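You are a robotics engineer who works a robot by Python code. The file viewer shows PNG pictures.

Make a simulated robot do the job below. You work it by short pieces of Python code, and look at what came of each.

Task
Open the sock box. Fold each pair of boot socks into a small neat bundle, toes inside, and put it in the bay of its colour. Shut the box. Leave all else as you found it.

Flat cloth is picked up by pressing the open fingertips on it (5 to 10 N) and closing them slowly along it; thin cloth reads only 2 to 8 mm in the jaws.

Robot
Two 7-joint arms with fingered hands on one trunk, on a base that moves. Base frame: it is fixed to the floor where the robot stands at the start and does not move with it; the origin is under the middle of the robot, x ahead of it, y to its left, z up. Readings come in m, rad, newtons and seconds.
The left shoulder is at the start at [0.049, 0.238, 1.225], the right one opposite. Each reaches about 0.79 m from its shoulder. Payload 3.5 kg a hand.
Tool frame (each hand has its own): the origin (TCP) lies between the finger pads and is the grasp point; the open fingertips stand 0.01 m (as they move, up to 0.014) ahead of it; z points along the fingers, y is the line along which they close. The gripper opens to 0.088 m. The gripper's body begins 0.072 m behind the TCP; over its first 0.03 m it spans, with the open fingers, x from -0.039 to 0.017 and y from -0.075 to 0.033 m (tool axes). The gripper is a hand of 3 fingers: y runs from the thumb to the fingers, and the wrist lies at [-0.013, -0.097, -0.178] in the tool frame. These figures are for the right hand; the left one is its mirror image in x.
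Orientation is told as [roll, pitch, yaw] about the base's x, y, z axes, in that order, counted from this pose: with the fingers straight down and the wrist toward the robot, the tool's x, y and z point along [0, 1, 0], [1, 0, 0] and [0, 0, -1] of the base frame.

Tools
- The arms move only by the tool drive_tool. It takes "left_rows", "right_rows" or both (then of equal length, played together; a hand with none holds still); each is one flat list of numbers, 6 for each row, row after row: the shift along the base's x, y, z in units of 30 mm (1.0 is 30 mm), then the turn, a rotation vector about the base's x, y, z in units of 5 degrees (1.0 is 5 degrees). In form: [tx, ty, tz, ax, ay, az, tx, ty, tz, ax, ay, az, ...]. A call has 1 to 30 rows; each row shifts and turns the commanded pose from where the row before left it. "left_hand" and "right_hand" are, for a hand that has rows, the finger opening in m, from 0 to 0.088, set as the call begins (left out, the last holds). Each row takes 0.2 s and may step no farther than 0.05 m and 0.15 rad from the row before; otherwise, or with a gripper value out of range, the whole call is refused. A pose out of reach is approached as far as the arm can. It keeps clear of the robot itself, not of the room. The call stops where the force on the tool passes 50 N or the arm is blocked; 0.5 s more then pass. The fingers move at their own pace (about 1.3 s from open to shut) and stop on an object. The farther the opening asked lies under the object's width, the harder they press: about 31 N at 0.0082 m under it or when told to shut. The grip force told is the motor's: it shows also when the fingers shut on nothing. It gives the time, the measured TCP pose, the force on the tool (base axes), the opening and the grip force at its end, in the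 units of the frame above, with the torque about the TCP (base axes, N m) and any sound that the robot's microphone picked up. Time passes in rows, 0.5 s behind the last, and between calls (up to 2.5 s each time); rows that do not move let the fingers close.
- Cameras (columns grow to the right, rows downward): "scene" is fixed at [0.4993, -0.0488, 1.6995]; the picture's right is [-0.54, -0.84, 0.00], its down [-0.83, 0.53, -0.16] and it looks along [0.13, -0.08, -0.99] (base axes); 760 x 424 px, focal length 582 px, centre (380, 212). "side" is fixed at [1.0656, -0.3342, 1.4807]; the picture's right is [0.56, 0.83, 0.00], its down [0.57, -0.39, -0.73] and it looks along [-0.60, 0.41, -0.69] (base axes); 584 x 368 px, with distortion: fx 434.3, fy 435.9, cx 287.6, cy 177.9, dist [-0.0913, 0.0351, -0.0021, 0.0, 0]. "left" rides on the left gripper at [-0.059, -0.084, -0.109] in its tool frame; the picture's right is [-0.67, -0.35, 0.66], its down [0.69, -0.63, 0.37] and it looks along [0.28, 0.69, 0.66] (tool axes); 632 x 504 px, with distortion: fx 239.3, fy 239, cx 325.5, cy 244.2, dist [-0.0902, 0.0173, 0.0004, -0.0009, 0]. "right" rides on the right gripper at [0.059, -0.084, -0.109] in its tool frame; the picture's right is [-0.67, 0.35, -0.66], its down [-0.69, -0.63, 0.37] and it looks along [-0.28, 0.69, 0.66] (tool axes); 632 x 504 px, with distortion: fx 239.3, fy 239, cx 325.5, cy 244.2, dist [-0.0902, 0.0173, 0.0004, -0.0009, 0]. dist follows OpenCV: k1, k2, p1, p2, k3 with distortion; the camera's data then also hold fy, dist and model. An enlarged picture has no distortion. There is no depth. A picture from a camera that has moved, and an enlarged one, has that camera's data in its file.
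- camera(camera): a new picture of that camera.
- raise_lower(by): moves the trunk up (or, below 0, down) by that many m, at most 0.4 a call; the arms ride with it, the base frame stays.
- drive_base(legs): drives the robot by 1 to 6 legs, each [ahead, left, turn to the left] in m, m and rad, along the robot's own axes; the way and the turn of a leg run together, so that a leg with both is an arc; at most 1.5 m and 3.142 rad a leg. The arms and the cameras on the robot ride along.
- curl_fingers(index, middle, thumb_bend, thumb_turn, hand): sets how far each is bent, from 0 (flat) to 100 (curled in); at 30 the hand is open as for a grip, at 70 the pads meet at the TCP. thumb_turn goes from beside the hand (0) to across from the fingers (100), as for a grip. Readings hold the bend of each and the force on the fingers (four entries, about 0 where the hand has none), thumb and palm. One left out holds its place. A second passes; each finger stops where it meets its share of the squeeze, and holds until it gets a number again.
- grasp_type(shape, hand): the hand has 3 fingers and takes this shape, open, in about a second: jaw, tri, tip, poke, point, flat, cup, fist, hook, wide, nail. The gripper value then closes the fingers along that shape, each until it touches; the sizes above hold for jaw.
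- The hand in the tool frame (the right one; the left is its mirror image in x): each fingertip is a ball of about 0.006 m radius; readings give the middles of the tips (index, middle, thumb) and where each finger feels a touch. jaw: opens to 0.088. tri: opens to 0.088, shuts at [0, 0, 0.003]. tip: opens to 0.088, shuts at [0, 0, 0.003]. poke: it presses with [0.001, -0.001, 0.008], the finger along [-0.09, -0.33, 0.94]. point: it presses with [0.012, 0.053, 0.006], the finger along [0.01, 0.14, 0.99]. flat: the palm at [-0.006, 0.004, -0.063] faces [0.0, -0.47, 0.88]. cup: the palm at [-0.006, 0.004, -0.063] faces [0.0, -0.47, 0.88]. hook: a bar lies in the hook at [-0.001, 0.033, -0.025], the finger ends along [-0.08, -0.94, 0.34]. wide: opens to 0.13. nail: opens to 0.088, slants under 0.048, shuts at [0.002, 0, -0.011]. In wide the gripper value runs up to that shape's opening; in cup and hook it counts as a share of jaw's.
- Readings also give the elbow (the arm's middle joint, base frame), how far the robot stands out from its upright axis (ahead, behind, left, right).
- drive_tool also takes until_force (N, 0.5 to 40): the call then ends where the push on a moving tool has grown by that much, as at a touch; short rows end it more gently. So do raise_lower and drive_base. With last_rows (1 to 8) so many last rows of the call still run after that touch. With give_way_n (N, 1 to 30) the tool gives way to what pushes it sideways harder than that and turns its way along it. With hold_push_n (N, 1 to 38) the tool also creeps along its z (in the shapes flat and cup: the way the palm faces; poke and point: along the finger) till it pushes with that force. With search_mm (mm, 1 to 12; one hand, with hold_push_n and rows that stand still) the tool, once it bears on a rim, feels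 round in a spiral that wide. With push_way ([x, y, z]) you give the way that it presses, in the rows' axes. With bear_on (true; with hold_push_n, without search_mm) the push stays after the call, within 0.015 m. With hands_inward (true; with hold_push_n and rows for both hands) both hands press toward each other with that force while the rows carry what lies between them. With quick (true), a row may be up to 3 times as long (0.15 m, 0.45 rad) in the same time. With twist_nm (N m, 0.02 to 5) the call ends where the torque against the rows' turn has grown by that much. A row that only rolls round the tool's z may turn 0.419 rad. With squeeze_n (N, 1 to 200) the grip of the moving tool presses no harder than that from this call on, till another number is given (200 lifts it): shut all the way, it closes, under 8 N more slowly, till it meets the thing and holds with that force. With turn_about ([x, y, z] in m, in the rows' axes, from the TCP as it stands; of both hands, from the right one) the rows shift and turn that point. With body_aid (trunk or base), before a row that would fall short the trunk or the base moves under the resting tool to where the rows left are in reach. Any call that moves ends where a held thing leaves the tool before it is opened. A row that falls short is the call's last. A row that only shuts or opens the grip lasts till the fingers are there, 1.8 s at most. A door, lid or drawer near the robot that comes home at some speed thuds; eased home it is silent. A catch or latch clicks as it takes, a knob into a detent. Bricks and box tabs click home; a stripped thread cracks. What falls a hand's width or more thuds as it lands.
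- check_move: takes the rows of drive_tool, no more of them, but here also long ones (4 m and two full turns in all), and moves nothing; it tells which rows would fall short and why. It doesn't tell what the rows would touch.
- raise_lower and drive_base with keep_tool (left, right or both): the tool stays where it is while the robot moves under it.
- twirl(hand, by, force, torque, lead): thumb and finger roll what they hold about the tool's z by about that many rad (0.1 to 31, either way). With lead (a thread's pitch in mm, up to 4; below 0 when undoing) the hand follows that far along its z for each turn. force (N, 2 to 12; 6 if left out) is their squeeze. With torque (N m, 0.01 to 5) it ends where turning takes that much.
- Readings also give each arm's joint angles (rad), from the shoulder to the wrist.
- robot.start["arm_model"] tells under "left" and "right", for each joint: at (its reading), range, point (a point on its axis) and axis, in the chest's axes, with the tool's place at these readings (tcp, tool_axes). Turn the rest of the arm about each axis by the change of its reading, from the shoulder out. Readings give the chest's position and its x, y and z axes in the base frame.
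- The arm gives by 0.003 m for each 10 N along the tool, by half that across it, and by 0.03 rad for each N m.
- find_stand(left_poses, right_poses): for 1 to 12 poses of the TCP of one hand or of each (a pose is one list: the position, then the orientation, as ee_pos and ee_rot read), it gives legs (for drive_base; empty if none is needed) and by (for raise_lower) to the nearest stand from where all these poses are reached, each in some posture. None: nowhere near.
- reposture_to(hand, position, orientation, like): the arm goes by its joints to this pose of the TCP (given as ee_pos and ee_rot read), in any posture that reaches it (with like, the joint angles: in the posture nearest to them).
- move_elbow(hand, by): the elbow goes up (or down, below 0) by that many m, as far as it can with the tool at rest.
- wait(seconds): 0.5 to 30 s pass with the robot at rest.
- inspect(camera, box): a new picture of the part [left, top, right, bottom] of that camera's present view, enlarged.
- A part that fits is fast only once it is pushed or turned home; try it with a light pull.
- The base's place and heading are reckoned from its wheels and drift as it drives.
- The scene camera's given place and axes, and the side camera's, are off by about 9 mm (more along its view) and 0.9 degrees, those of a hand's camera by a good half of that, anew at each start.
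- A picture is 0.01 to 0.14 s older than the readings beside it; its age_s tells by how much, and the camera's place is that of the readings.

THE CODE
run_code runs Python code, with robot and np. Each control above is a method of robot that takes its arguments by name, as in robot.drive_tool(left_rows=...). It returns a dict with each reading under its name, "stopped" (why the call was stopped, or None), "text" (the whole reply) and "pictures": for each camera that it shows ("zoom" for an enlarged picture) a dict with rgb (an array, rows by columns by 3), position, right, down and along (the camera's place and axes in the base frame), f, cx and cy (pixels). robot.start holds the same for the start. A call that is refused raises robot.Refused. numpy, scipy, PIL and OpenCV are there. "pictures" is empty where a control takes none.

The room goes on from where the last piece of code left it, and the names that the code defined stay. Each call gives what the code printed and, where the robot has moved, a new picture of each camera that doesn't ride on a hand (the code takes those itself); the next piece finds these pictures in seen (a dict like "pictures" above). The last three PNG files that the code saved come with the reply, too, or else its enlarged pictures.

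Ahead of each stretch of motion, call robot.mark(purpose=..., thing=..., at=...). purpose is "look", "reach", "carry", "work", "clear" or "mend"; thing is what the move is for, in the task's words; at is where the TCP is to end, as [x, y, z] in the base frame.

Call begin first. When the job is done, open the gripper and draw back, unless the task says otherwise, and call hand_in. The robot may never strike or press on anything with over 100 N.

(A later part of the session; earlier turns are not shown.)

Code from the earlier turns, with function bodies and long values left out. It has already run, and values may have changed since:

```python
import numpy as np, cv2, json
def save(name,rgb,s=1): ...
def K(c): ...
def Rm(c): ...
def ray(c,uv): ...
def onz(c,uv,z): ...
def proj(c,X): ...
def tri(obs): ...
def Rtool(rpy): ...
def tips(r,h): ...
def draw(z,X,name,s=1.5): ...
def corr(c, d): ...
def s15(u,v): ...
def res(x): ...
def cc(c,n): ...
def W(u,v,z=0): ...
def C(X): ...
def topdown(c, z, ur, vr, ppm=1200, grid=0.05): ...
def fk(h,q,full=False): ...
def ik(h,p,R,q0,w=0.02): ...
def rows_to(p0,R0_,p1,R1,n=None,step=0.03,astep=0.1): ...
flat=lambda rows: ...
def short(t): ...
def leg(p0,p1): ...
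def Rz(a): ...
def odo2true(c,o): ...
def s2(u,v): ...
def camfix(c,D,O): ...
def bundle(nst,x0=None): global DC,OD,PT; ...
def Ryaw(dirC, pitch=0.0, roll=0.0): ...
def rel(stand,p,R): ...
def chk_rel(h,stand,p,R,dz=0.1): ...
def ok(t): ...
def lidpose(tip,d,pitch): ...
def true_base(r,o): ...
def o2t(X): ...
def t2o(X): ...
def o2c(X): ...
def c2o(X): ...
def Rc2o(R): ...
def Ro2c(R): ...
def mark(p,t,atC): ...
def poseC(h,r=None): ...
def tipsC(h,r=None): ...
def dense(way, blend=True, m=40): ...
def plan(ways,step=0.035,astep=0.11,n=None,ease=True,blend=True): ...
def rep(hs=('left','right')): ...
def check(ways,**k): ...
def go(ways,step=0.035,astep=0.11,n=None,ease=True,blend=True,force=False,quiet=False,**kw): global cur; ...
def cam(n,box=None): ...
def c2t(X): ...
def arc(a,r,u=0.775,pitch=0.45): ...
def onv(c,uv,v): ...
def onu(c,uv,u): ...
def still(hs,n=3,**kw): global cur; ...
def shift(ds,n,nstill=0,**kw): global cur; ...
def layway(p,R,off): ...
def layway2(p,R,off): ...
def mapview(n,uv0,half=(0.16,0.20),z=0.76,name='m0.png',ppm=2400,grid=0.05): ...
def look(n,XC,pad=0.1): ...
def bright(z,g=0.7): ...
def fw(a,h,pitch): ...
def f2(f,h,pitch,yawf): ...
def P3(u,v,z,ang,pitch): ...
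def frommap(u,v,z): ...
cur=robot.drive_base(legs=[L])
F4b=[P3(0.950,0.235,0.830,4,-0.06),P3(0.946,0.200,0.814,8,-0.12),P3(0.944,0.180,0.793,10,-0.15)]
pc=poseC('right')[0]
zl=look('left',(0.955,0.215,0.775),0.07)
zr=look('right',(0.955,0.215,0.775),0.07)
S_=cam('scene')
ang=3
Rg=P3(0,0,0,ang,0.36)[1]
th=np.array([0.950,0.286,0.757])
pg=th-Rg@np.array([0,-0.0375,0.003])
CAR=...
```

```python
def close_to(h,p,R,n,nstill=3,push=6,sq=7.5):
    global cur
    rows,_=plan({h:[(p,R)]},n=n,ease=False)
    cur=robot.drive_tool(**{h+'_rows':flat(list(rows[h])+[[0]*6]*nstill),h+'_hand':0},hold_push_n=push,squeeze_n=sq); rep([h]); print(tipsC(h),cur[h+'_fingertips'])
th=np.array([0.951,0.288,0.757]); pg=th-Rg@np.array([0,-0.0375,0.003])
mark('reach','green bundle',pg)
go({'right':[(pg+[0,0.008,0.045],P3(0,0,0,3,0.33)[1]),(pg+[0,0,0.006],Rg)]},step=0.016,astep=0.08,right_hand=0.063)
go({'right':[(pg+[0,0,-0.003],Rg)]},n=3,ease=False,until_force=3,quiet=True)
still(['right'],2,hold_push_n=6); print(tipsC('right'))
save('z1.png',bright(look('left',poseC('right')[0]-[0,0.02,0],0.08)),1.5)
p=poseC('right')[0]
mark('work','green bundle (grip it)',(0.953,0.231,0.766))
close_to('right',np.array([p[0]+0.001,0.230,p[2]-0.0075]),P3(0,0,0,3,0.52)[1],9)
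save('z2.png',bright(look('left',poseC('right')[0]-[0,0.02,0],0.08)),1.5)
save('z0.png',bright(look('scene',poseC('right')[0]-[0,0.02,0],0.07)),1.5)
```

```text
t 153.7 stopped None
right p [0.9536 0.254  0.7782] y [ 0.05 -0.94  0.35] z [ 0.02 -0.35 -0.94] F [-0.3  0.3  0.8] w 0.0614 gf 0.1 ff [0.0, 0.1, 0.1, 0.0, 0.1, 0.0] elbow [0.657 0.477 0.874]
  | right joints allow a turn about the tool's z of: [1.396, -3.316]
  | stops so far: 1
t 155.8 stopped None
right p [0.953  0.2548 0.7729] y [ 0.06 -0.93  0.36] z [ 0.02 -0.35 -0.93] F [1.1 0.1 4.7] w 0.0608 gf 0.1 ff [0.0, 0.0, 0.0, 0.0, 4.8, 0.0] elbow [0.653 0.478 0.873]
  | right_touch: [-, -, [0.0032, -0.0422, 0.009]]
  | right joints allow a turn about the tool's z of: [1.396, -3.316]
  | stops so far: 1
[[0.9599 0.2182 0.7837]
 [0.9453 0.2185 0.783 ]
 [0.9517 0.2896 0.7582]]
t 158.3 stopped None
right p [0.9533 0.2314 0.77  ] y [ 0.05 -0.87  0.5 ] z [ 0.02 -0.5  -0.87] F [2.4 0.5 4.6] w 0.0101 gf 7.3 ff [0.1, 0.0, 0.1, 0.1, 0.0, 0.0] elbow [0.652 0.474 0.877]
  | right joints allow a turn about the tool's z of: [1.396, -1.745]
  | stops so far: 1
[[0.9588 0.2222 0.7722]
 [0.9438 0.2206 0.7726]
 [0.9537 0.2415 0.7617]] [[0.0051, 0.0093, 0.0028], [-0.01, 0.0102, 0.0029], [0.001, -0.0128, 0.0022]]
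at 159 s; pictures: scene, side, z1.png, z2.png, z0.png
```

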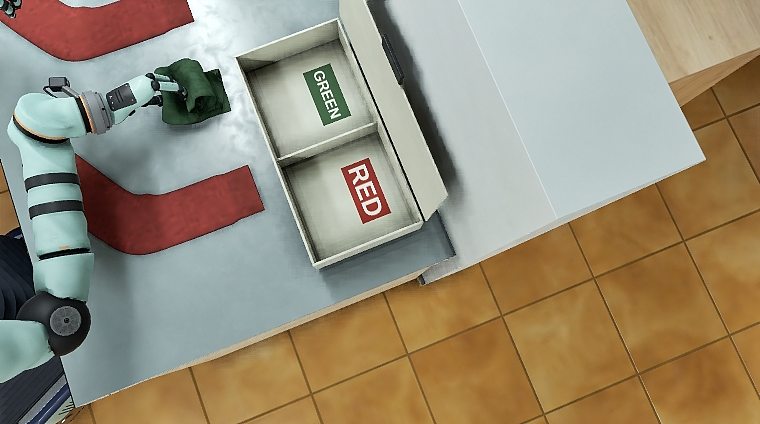

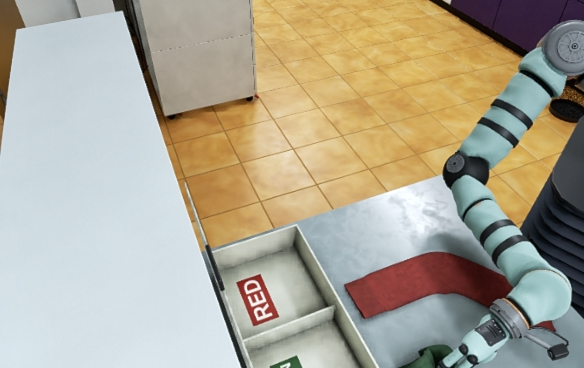

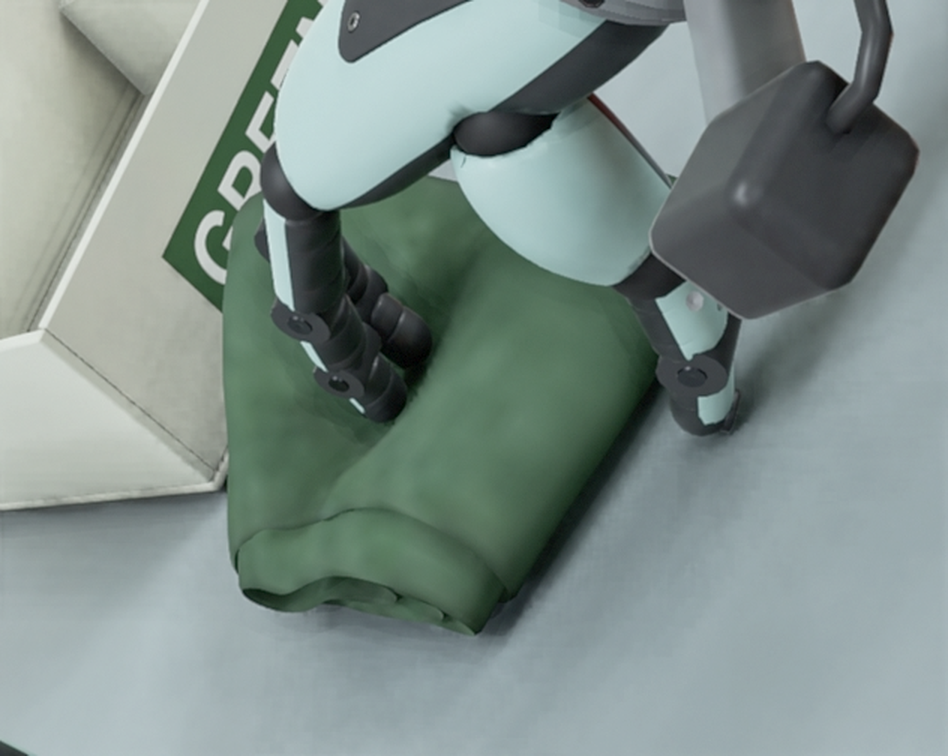

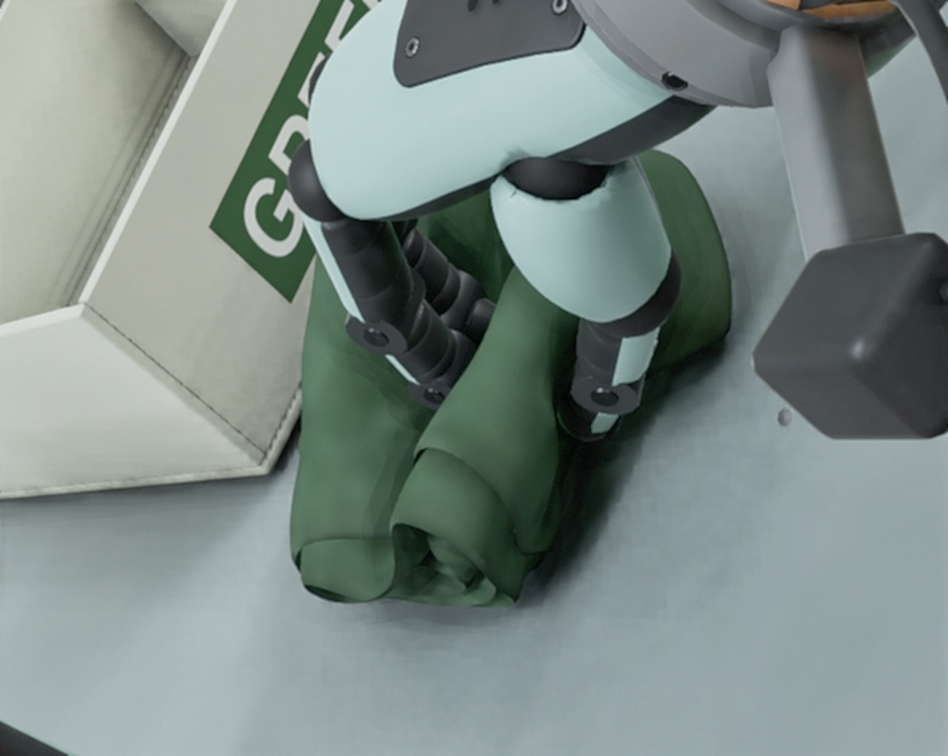

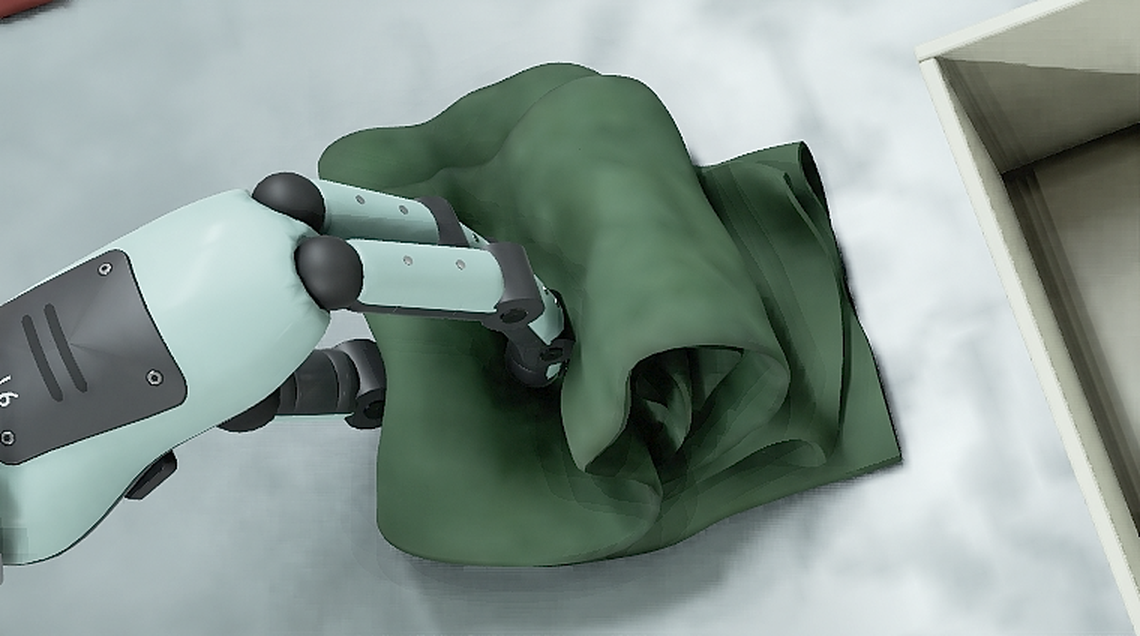

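```python
mark('carry','green bundle (to the green bay)',(0.868,0.048,0.785))
go({'right':[P3(0.953,0.230,0.79,3,0.52),P3(0.951,0.226,0.84,3,0.5),P3(0.945,0.218,0.895,4,0.48)]},step=0.018,right_hand=0,squeeze_n=18)
pc=poseC('right')[0]
save('z1.png',bright(look('left',pc-[0,0.01,0.04],0.10)),1.5)
save('z2.png',bright(look('right',pc-[0,0,0.04],0.09)),1.5)
save('z0.png',bright(look('scene',pc-[0,0.0,0.04],0.08)),1.5)
```

```text
t 160.6 stopped None
right p [0.9449 0.217  0.8923] y [ 0.06 -0.89  0.46] z [ 0.03 -0.46 -0.89] F [-0.4 -0.4  0.5] w 0.0038 gf 18.0 ff [0.0, 0.0, 0.0, 0.1, 0.0, 0.1] elbow [0.659 0.452 0.9  ]
  | right joints allow a turn about the tool's z of: [1.571, -5.411]
  | stops so far: 1
at 162 s; pictures: scene, side, z1.png, z2.png, z0.png
```

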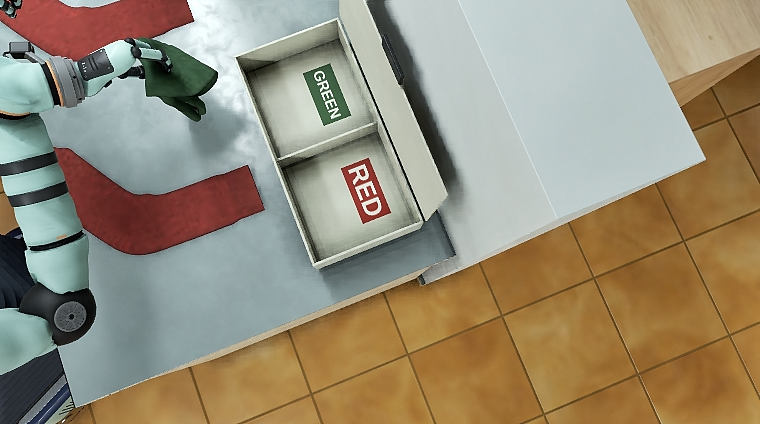

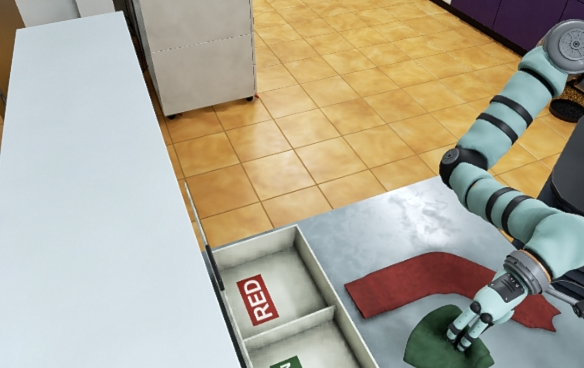

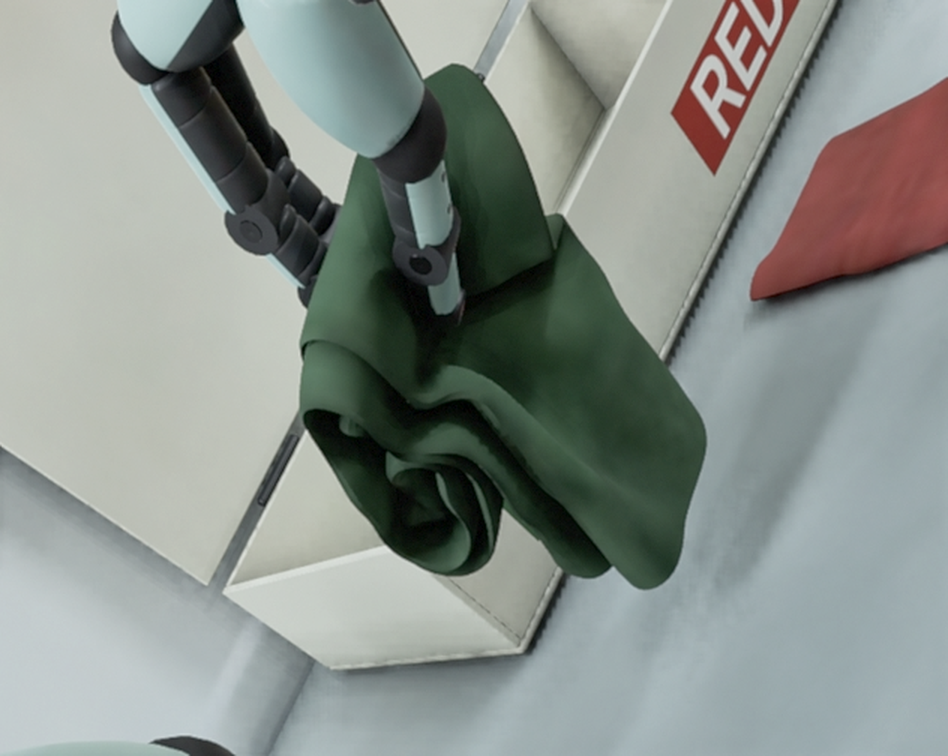

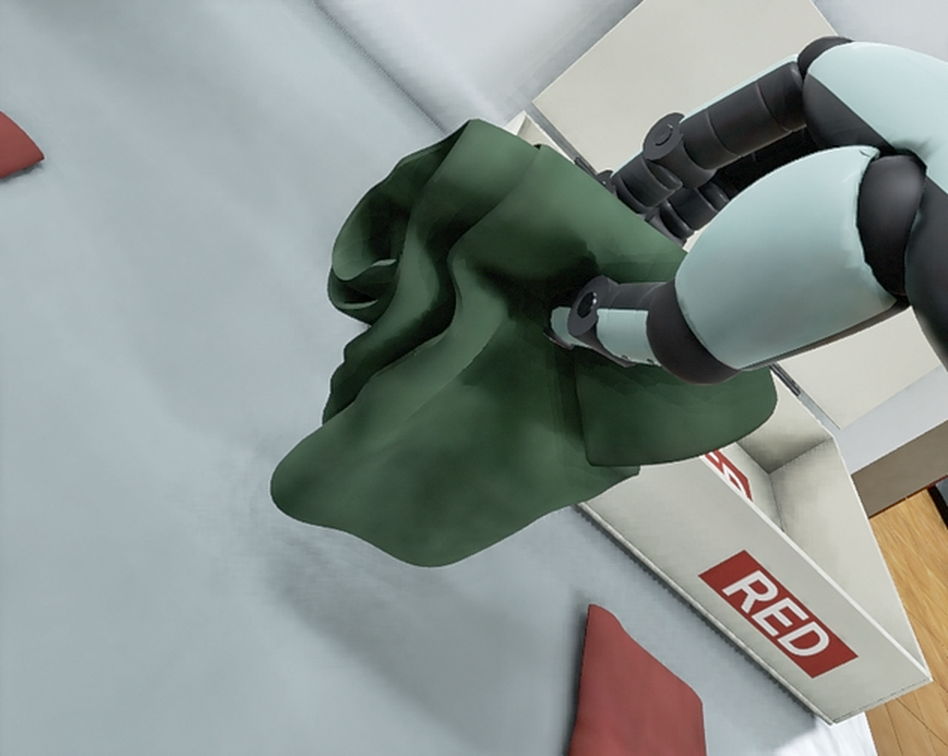

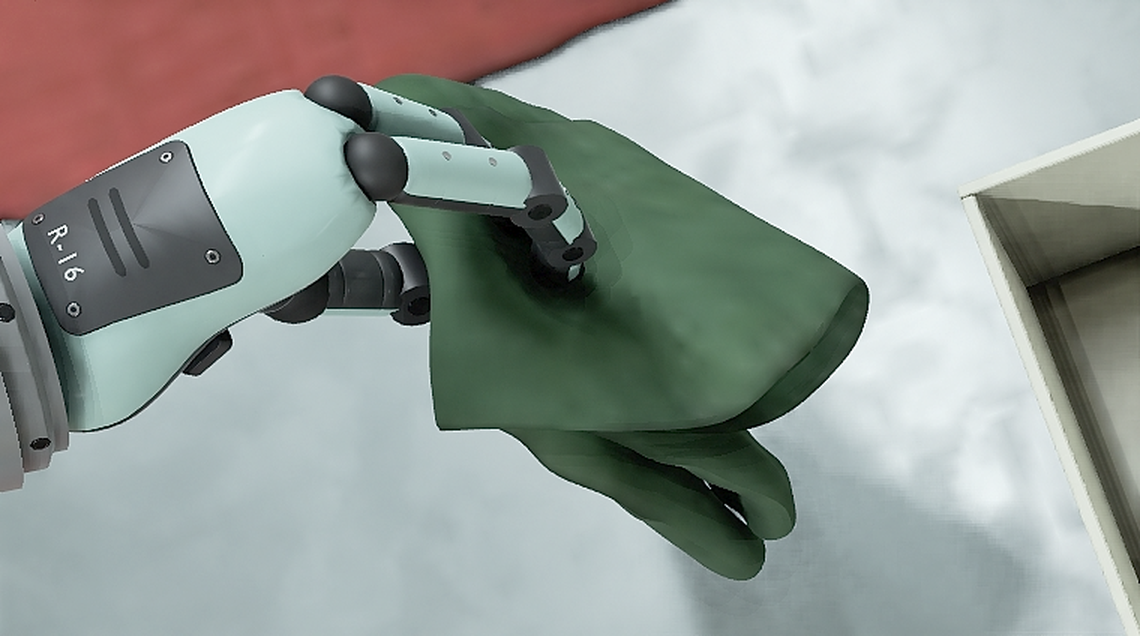

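```python
zl=look('left',pc-[0,0.01,0.04],0.10); zr=look('right',pc-[0,0,0.04],0.09); zs=look('scene',pc-[0,0.0,0.04],0.08)
for nm,o in dict(cuffA=[(zl,s15(655,585)),(zr,s15(275,485))],cuffB=[(zl,s15(706,432)),(zr,s15(435,565))],cuffB2=[(zs,s15(745,578)),(zr,s15(435,565))],near=[(zs,s15(440,428)),(zr,s15(590,463))],nearU=[(zl,s15(303,412)),(zr,s15(473,120))],rollbot=[(zl,s15(462,574)),(zr,s15(335,295))]).items():
    X,e=tri(o); print(nm,C(X),C(X)-pc,e)
# box rim and floor from the scene camera
S_=cam('scene'); save('m0.png',topdown(cam('scene',[220,0,440,280]),0.822,(0.57,1.0),(-0.11,0.15),2400,0.05))
```

```text
cuffA [0.9579 0.2261 0.7841] [ 0.013   0.0091 -0.1082] [array([ 1.2, -0.7]), array([-0.1, -1.7])]
cuffB [0.9034 0.22   0.7881] [-0.0414  0.003  -0.1042] [array([-1.3,  1.2]), array([0.6, 1.9])]
cuffB2 [0.8971 0.2107 0.7773] [-0.0478 -0.0063 -0.115 ] [array([ 0.6, -1.4]), array([0.3, 1.5])]
near [0.9228 0.2506 0.8713] [-0.022   0.0336 -0.021 ] [array([ 2.2, -6.5]), array([2.4, 8.3])]
nearU [0.9937 0.2278 0.9006] [0.0488 0.0108 0.0083] [array([1.7, 0.6]), array([ 1. , -1.7])]
rollbot [0.986  0.2072 0.8323] [ 0.0412 -0.0098 -0.06  ] [array([ 9.9, -2.5]), array([  1.2, -11.7])]
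at 162 s; pictures: m0.png
```

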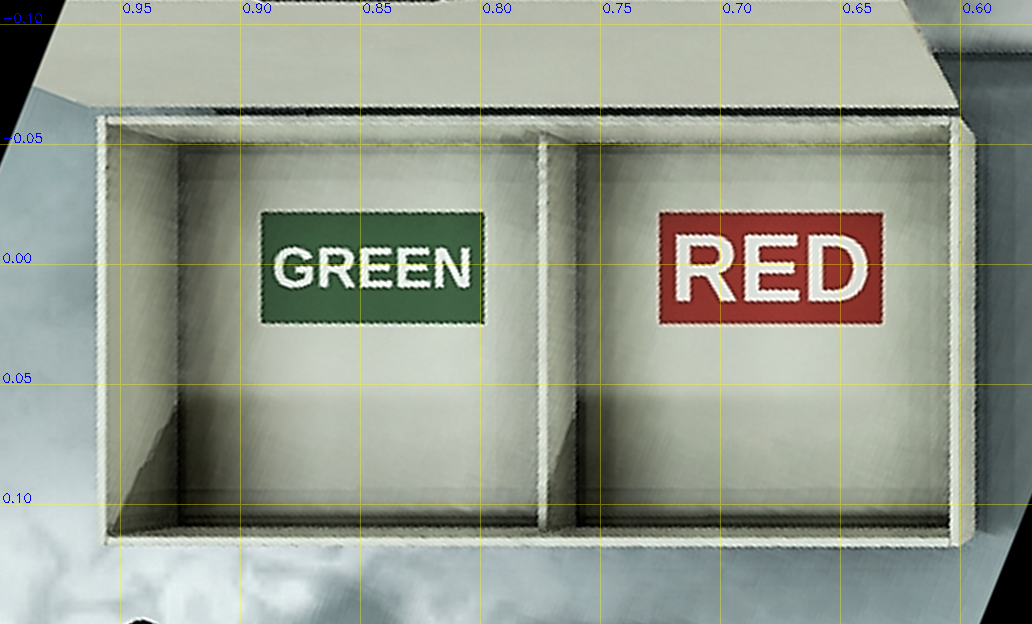

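```python
rep()
import inspect as _i
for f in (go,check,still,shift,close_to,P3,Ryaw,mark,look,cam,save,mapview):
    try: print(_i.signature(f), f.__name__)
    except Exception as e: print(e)
a=cam('scene'); b=cam('side'); l=cam('left')
save('a.png',a['rgb'],1.5); save('b.png',b['rgb'],2); save('l.png',l['rgb'],1.5)
```

```text
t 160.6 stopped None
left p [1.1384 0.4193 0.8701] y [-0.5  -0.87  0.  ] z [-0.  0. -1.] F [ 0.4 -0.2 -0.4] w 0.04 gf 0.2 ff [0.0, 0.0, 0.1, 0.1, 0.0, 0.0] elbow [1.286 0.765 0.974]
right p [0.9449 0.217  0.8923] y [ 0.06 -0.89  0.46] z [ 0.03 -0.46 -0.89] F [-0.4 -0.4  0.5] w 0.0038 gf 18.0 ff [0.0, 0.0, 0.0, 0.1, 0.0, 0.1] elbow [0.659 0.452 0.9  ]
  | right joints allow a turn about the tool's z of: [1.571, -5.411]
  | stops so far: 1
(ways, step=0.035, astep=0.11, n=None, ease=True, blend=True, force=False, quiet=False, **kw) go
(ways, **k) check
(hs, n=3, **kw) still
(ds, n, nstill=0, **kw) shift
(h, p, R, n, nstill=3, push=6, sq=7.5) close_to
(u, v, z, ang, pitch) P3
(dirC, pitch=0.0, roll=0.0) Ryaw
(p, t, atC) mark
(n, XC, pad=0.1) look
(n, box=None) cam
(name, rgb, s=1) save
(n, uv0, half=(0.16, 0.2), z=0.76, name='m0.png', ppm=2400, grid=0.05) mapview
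at 162 s; pictures: a.png, b.png, l.png
```

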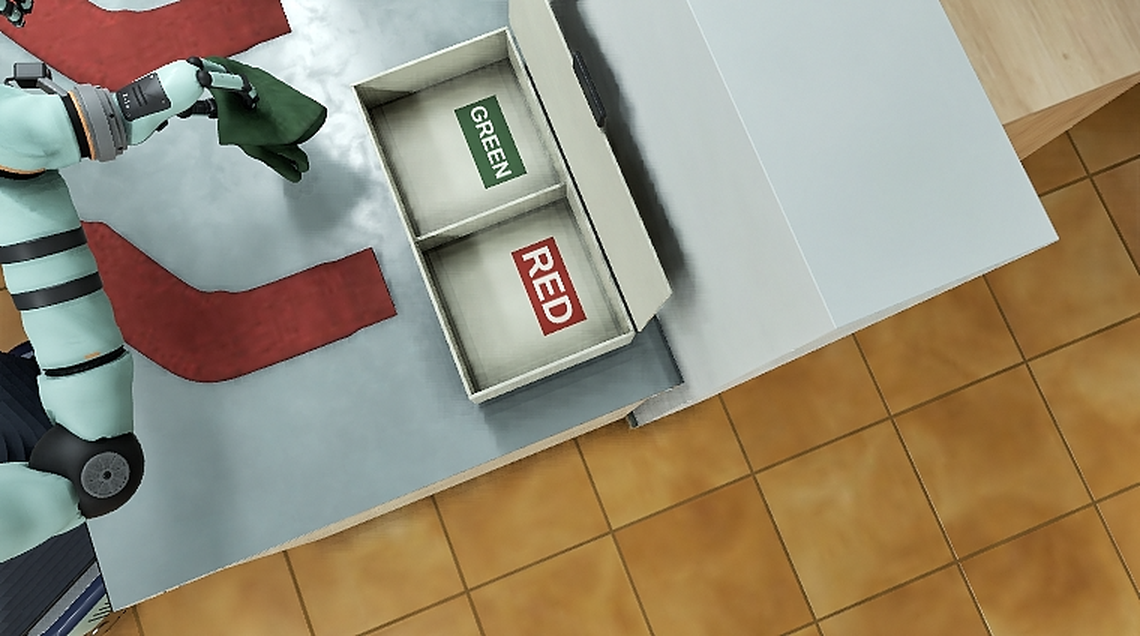

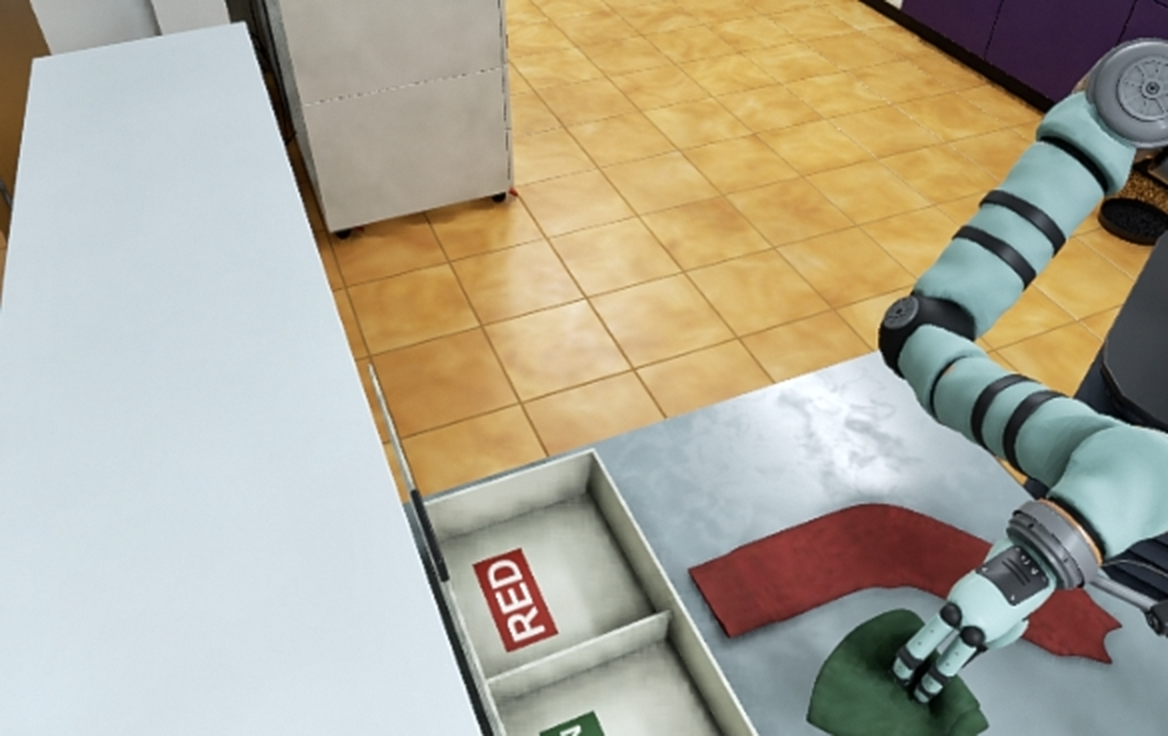

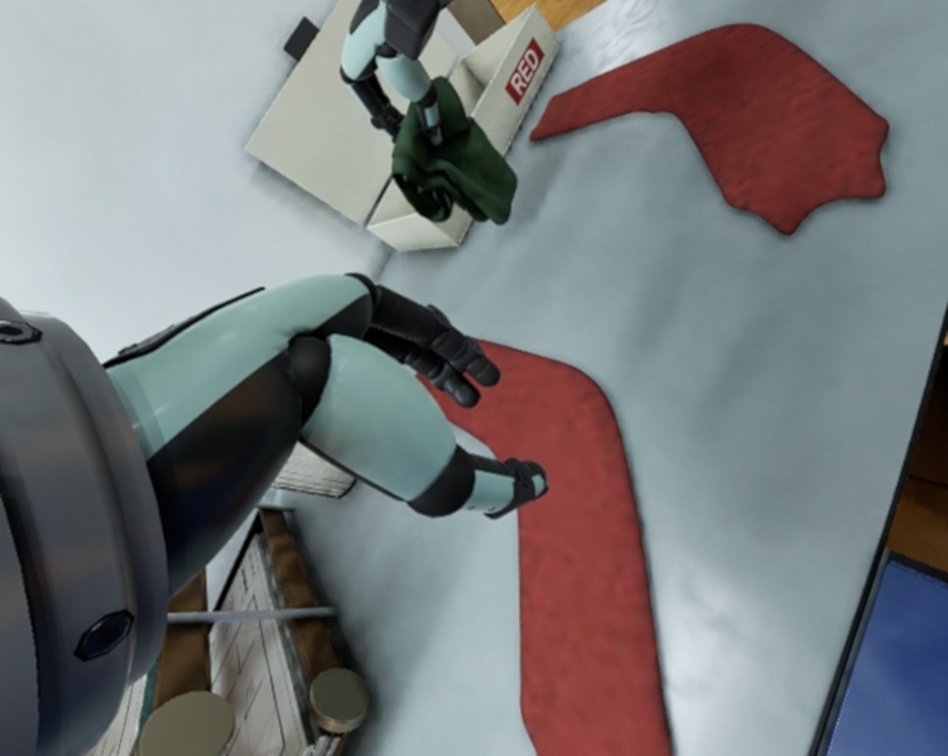

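```python
ways={'right':[P3(0.93,0.17,0.95,5,0.5),P3(0.895,0.09,0.958,7,0.5),P3(0.876,0.01,0.94,9,0.52),P3(0.874,-0.012,0.885,9,0.52)]}
print(check(ways))
w2={'right':ways['right']+[P3(0.874,-0.012,0.865,9,0.5),P3(0.872,0.02,0.825,9,0.36),P3(0.87,0.043,0.797,9,0.22),P3(0.87,0.05,0.785,9,0.18)]}
print(check(w2))
z=look('left',(0.945,0.21,0.85),0.12)
```

```text
every row is in reach
every row is in reach
at 162 s; pictures: scene, side, 629_zoom.png
```

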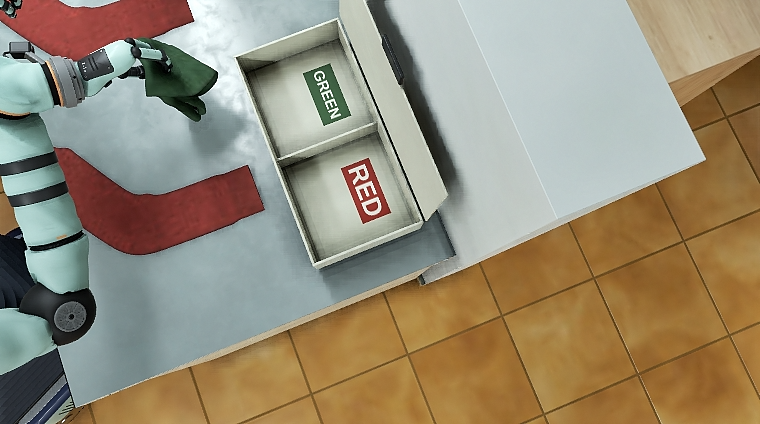

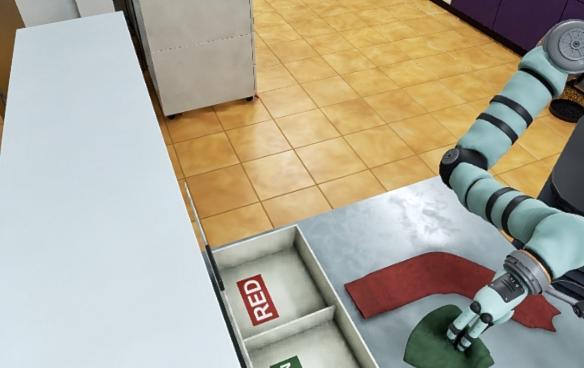

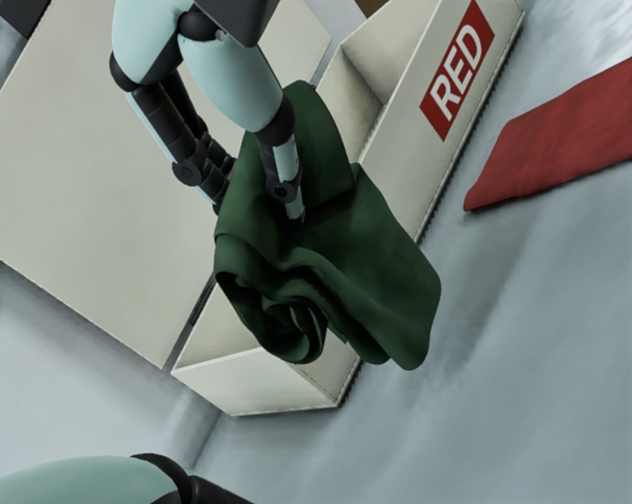

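```python
mark('carry','green sock bundle into the green bay',(0.87,0.05,0.785))
go({'right':[P3(0.93,0.175,0.95,5,0.5),P3(0.895,0.095,0.958,7,0.5),P3(0.878,0.025,0.94,9,0.5),P3(0.876,0.012,0.878,9,0.5)]},step=0.028)
look('left',(0.876,0.02,0.85),0.13); look('scene',(0.876,0.03,0.82),0.14); look('right',(0.876,0.01,0.83),0.12)
```

```text
t 165.5 stopped None
right p [0.8749 0.0127 0.877 ] y [ 0.13 -0.87  0.48] z [ 0.08 -0.47 -0.88] F [-0.3  0.1  0.5] w 0.0038 gf 18.0 ff [0.0, 0.0, 0.0, 0.0, 0.0, 0.0] elbow [0.646 0.4   0.983]
  | right joints allow a turn about the tool's z of: [0.698, -0.524]
  | stops so far: 1
at 166 s; pictures: scene, side, 634_zoom.png, 636_zoom.png, 638_zoom.png
```

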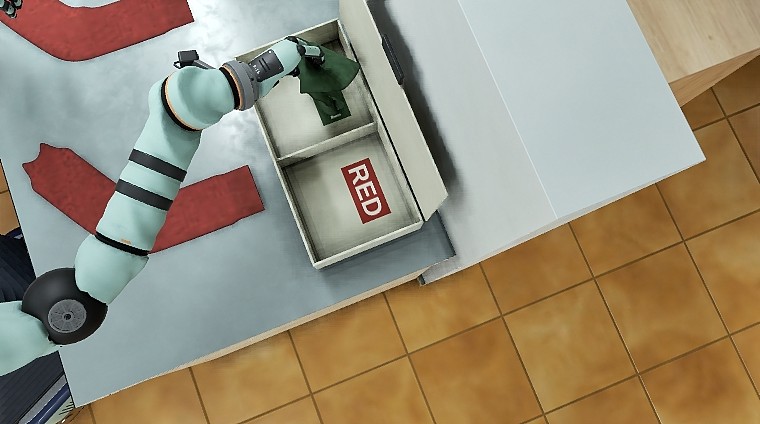

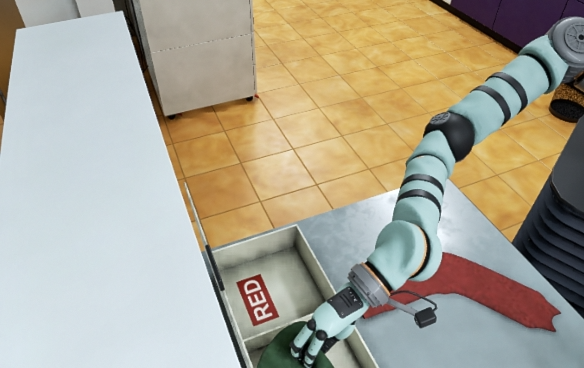

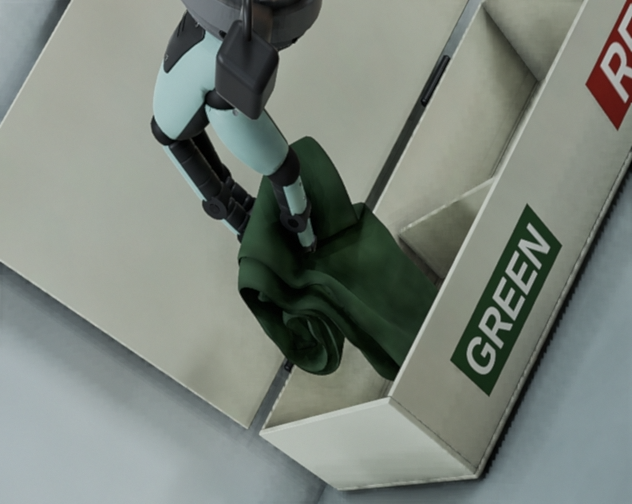

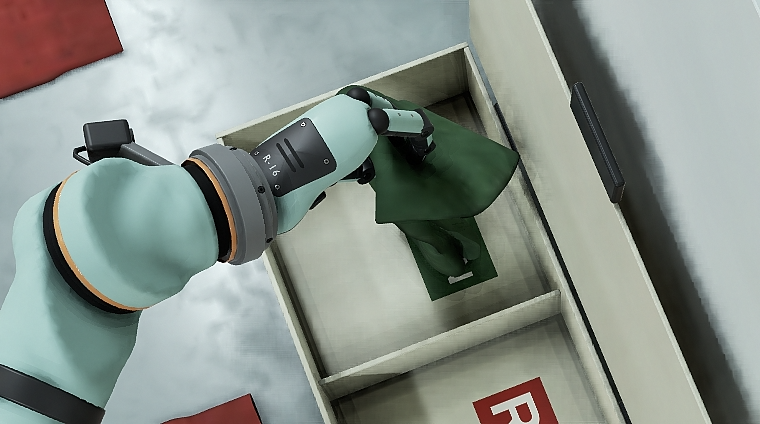

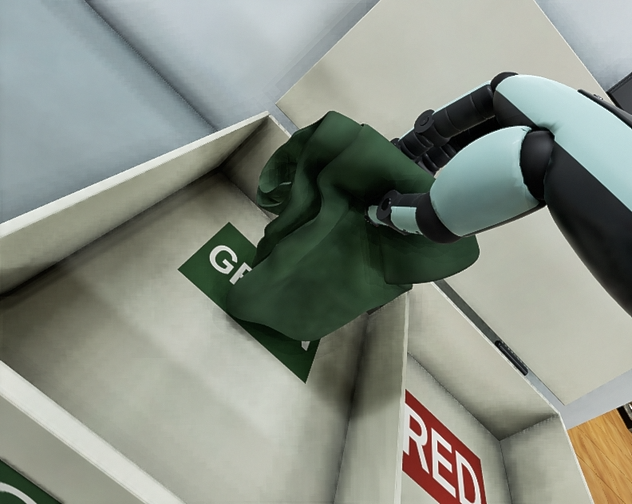

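```python
go({'right':[P3(0.876,0.016,0.862,9,0.49),P3(0.875,0.045,0.848,9,0.44),P3(0.874,0.06,0.828,9,0.36)]},step=0.012)
look('left',(0.876,0.04,0.83),0.13); look('scene',(0.876,0.03,0.80),0.14); look('right',(0.876,0.04,0.80),0.12)
```

```text
t 168.0 stopped None
right p [0.8749 0.0592 0.8286] y [ 0.15 -0.92  0.36] z [ 0.05 -0.35 -0.93] F [-0.1  0.3 -1.8] w 0.0034 gf 17.5 ff [0.0, 0.0, 0.1, 0.0, 0.0, 0.0] elbow [0.629 0.411 0.96 ]
  | right joints allow a turn about the tool's z of: [0.873, -0.698]
  | stops so far: 1
at 168 s; pictures: scene, side, 643_zoom.png, 645_zoom.png, 647_zoom.png
```

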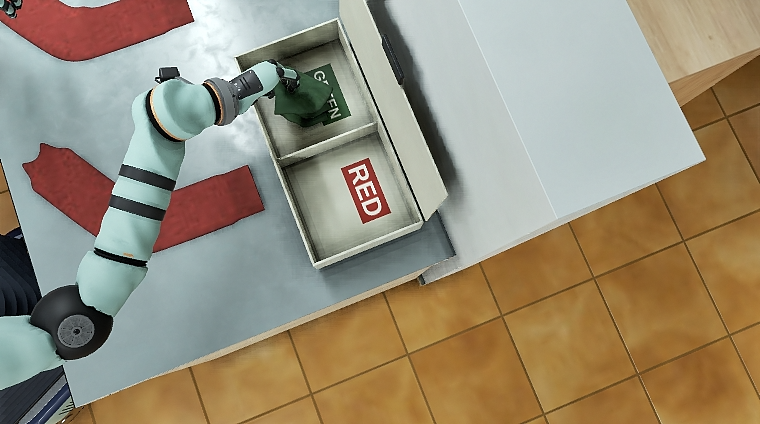

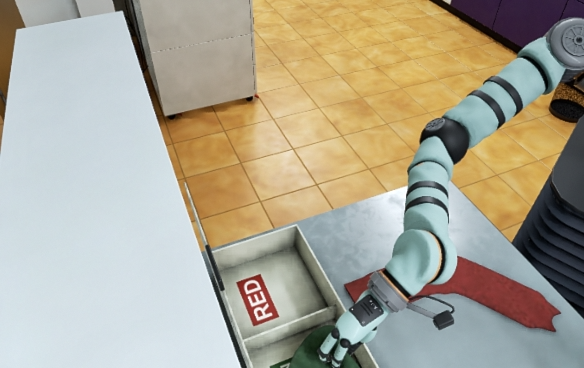

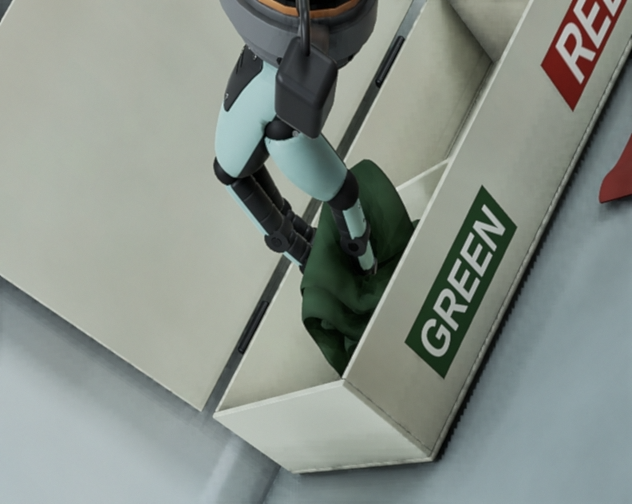

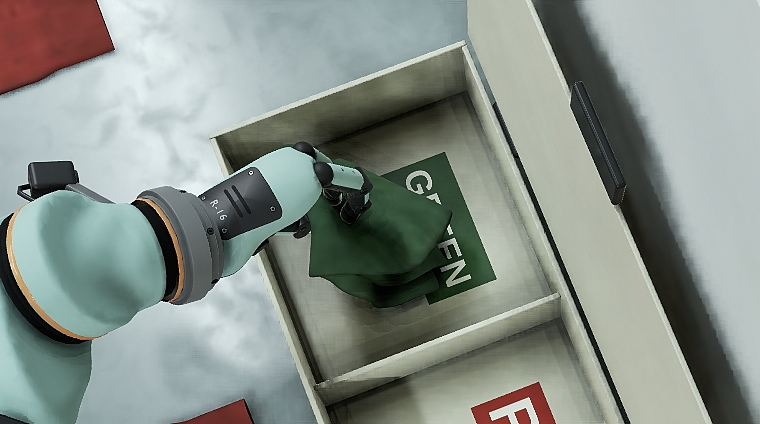

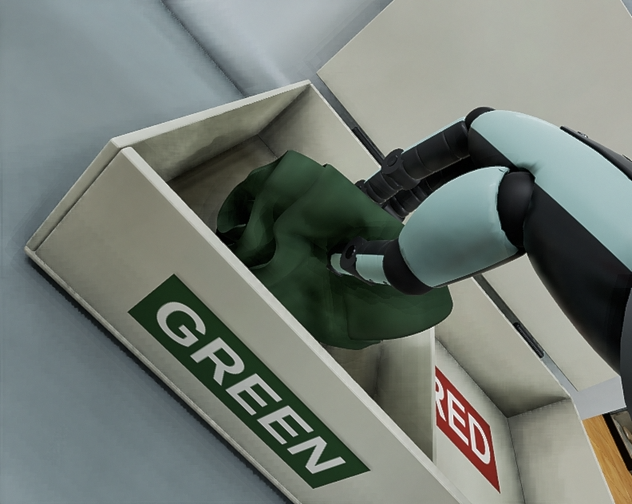

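```python
w={'right':[P3(0.875,0.048,0.81,9,0.32),P3(0.875,0.038,0.793,9,0.28)]}
print(check(w))
go(w,step=0.01,until_force=4)
look('left',(0.876,0.04,0.83),0.13); look('scene',(0.876,0.03,0.80),0.14); look('side',(0.876,0.04,0.80),0.12)
```

```text
every row is in reach
t 170.0 stopped None
right p [0.8765 0.0372 0.7939] y [ 0.15 -0.95  0.28] z [ 0.05 -0.27 -0.96] F [-0.9  0.   1.6] w 0.0036 gf 17.7 ff [0.0, 0.1, 0.0, 0.1, 0.1, 0.1] elbow [0.668 0.409 0.976]
  | right joints allow a turn about the tool's z of: [0.349, -0.349]
  | stops so far: 1
at 170 s; pictures: scene, side, 653_zoom.png, 655_zoom.png, 657_zoom.png
```

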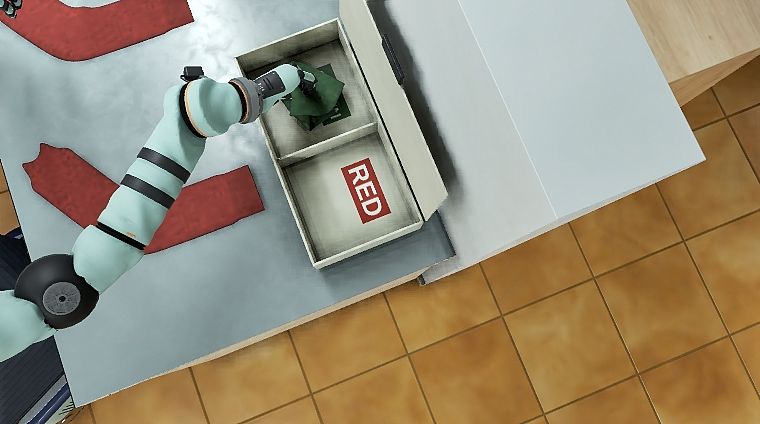

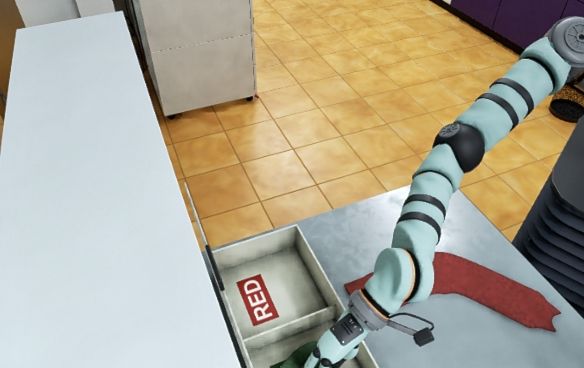

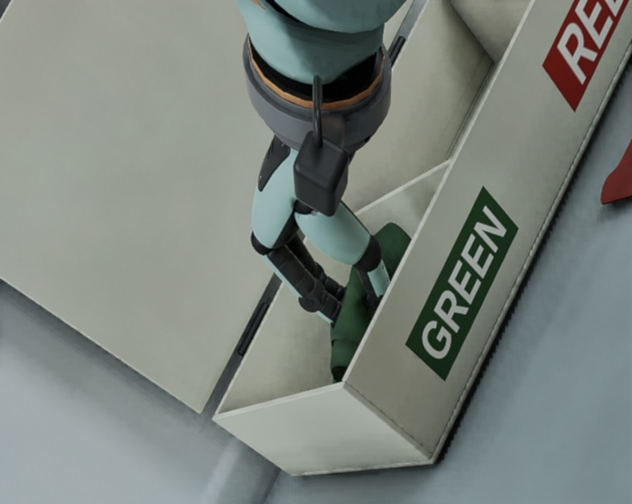

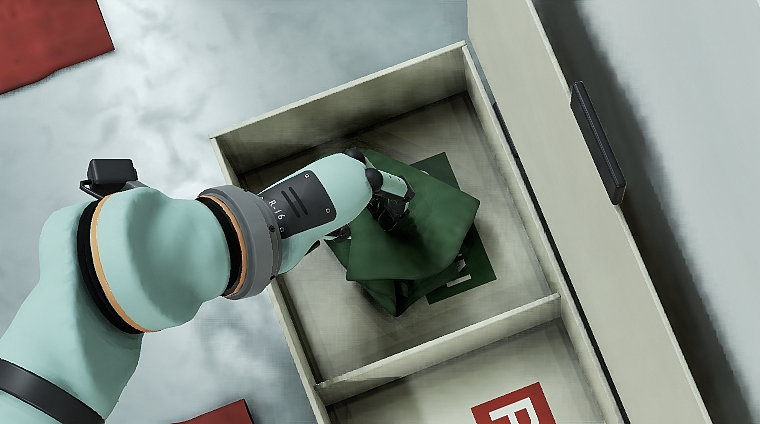

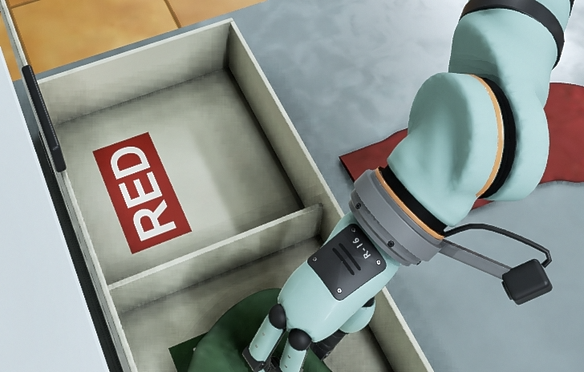

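```python
go({'right':[P3(0.876,0.037,0.785,9,0.26)]},n=2,until_force=4)
mark('clear','green sock bundle',(0.93,0.16,0.90))
p,R=P3(0.876,0.035,0.787,9,0.26)
go({'right':[(p,R)]},n=3,right_hand=0.034)
go({'right':[P3(0.876,0.038,0.83,9,0.26),P3(0.885,0.06,0.875,10,0.26),P3(0.93,0.15,0.895,16,0.18)]},step=0.028)
look('scene',(0.876,0.03,0.80),0.14); look('right',(0.876,0.03,0.79),0.11); look('left',(0.876,0.04,0.81),0.13)
```

```text
t 171.3 stopped None
right p [0.8755 0.0353 0.786 ] y [ 0.15 -0.95  0.27] z [ 0.04 -0.26 -0.96] F [-0.4  0.7  3.9] w 0.0036 gf 18.3 ff [0.0, 0.1, 0.0, 0.0, 0.0, 0.0] elbow [0.676 0.408 0.979]
  | right joints allow a turn about the tool's z of: [0.349, -0.349]
  | stops so far: 1
t 173.1 stopped None
right p [0.8751 0.0351 0.7856] y [ 0.15 -0.96  0.25] z [ 0.04 -0.25 -0.97] F [0.  0.4 1. ] w 0.0383 gf 4.6 ff [0.0, 0.0, 0.0, 0.0, 0.0, 0.0] elbow [0.678 0.408 0.978]
  | right joints allow a turn about the tool's z of: [0.349, -0.349]
  | stops so far: 1
t 175.4 stopped stopped in row 9 (right hand): the held thing left the tool; the commanded pose is now the measured one
right p [0.9135 0.1208 0.8938] y [ 0.25 -0.95  0.21] z [ 0.05 -0.2  -0.98] F [ 0.4  0.2 -0.8] w 0.034 gf 0.0 ff [0.0, 0.1, 0.1, 0.0, 0.0, 0.0] elbow [0.636 0.403 0.973]
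  | right joints allow a turn about the tool's z of: [1.222, -1.396]
  | stops so far: 1
  | stopped in row 9 (right hand): the held thing left the tool; the commanded pose is now the measured one
at 176 s; pictures: scene, side, 666_zoom.png, 668_zoom.png, 670_zoom.png
```

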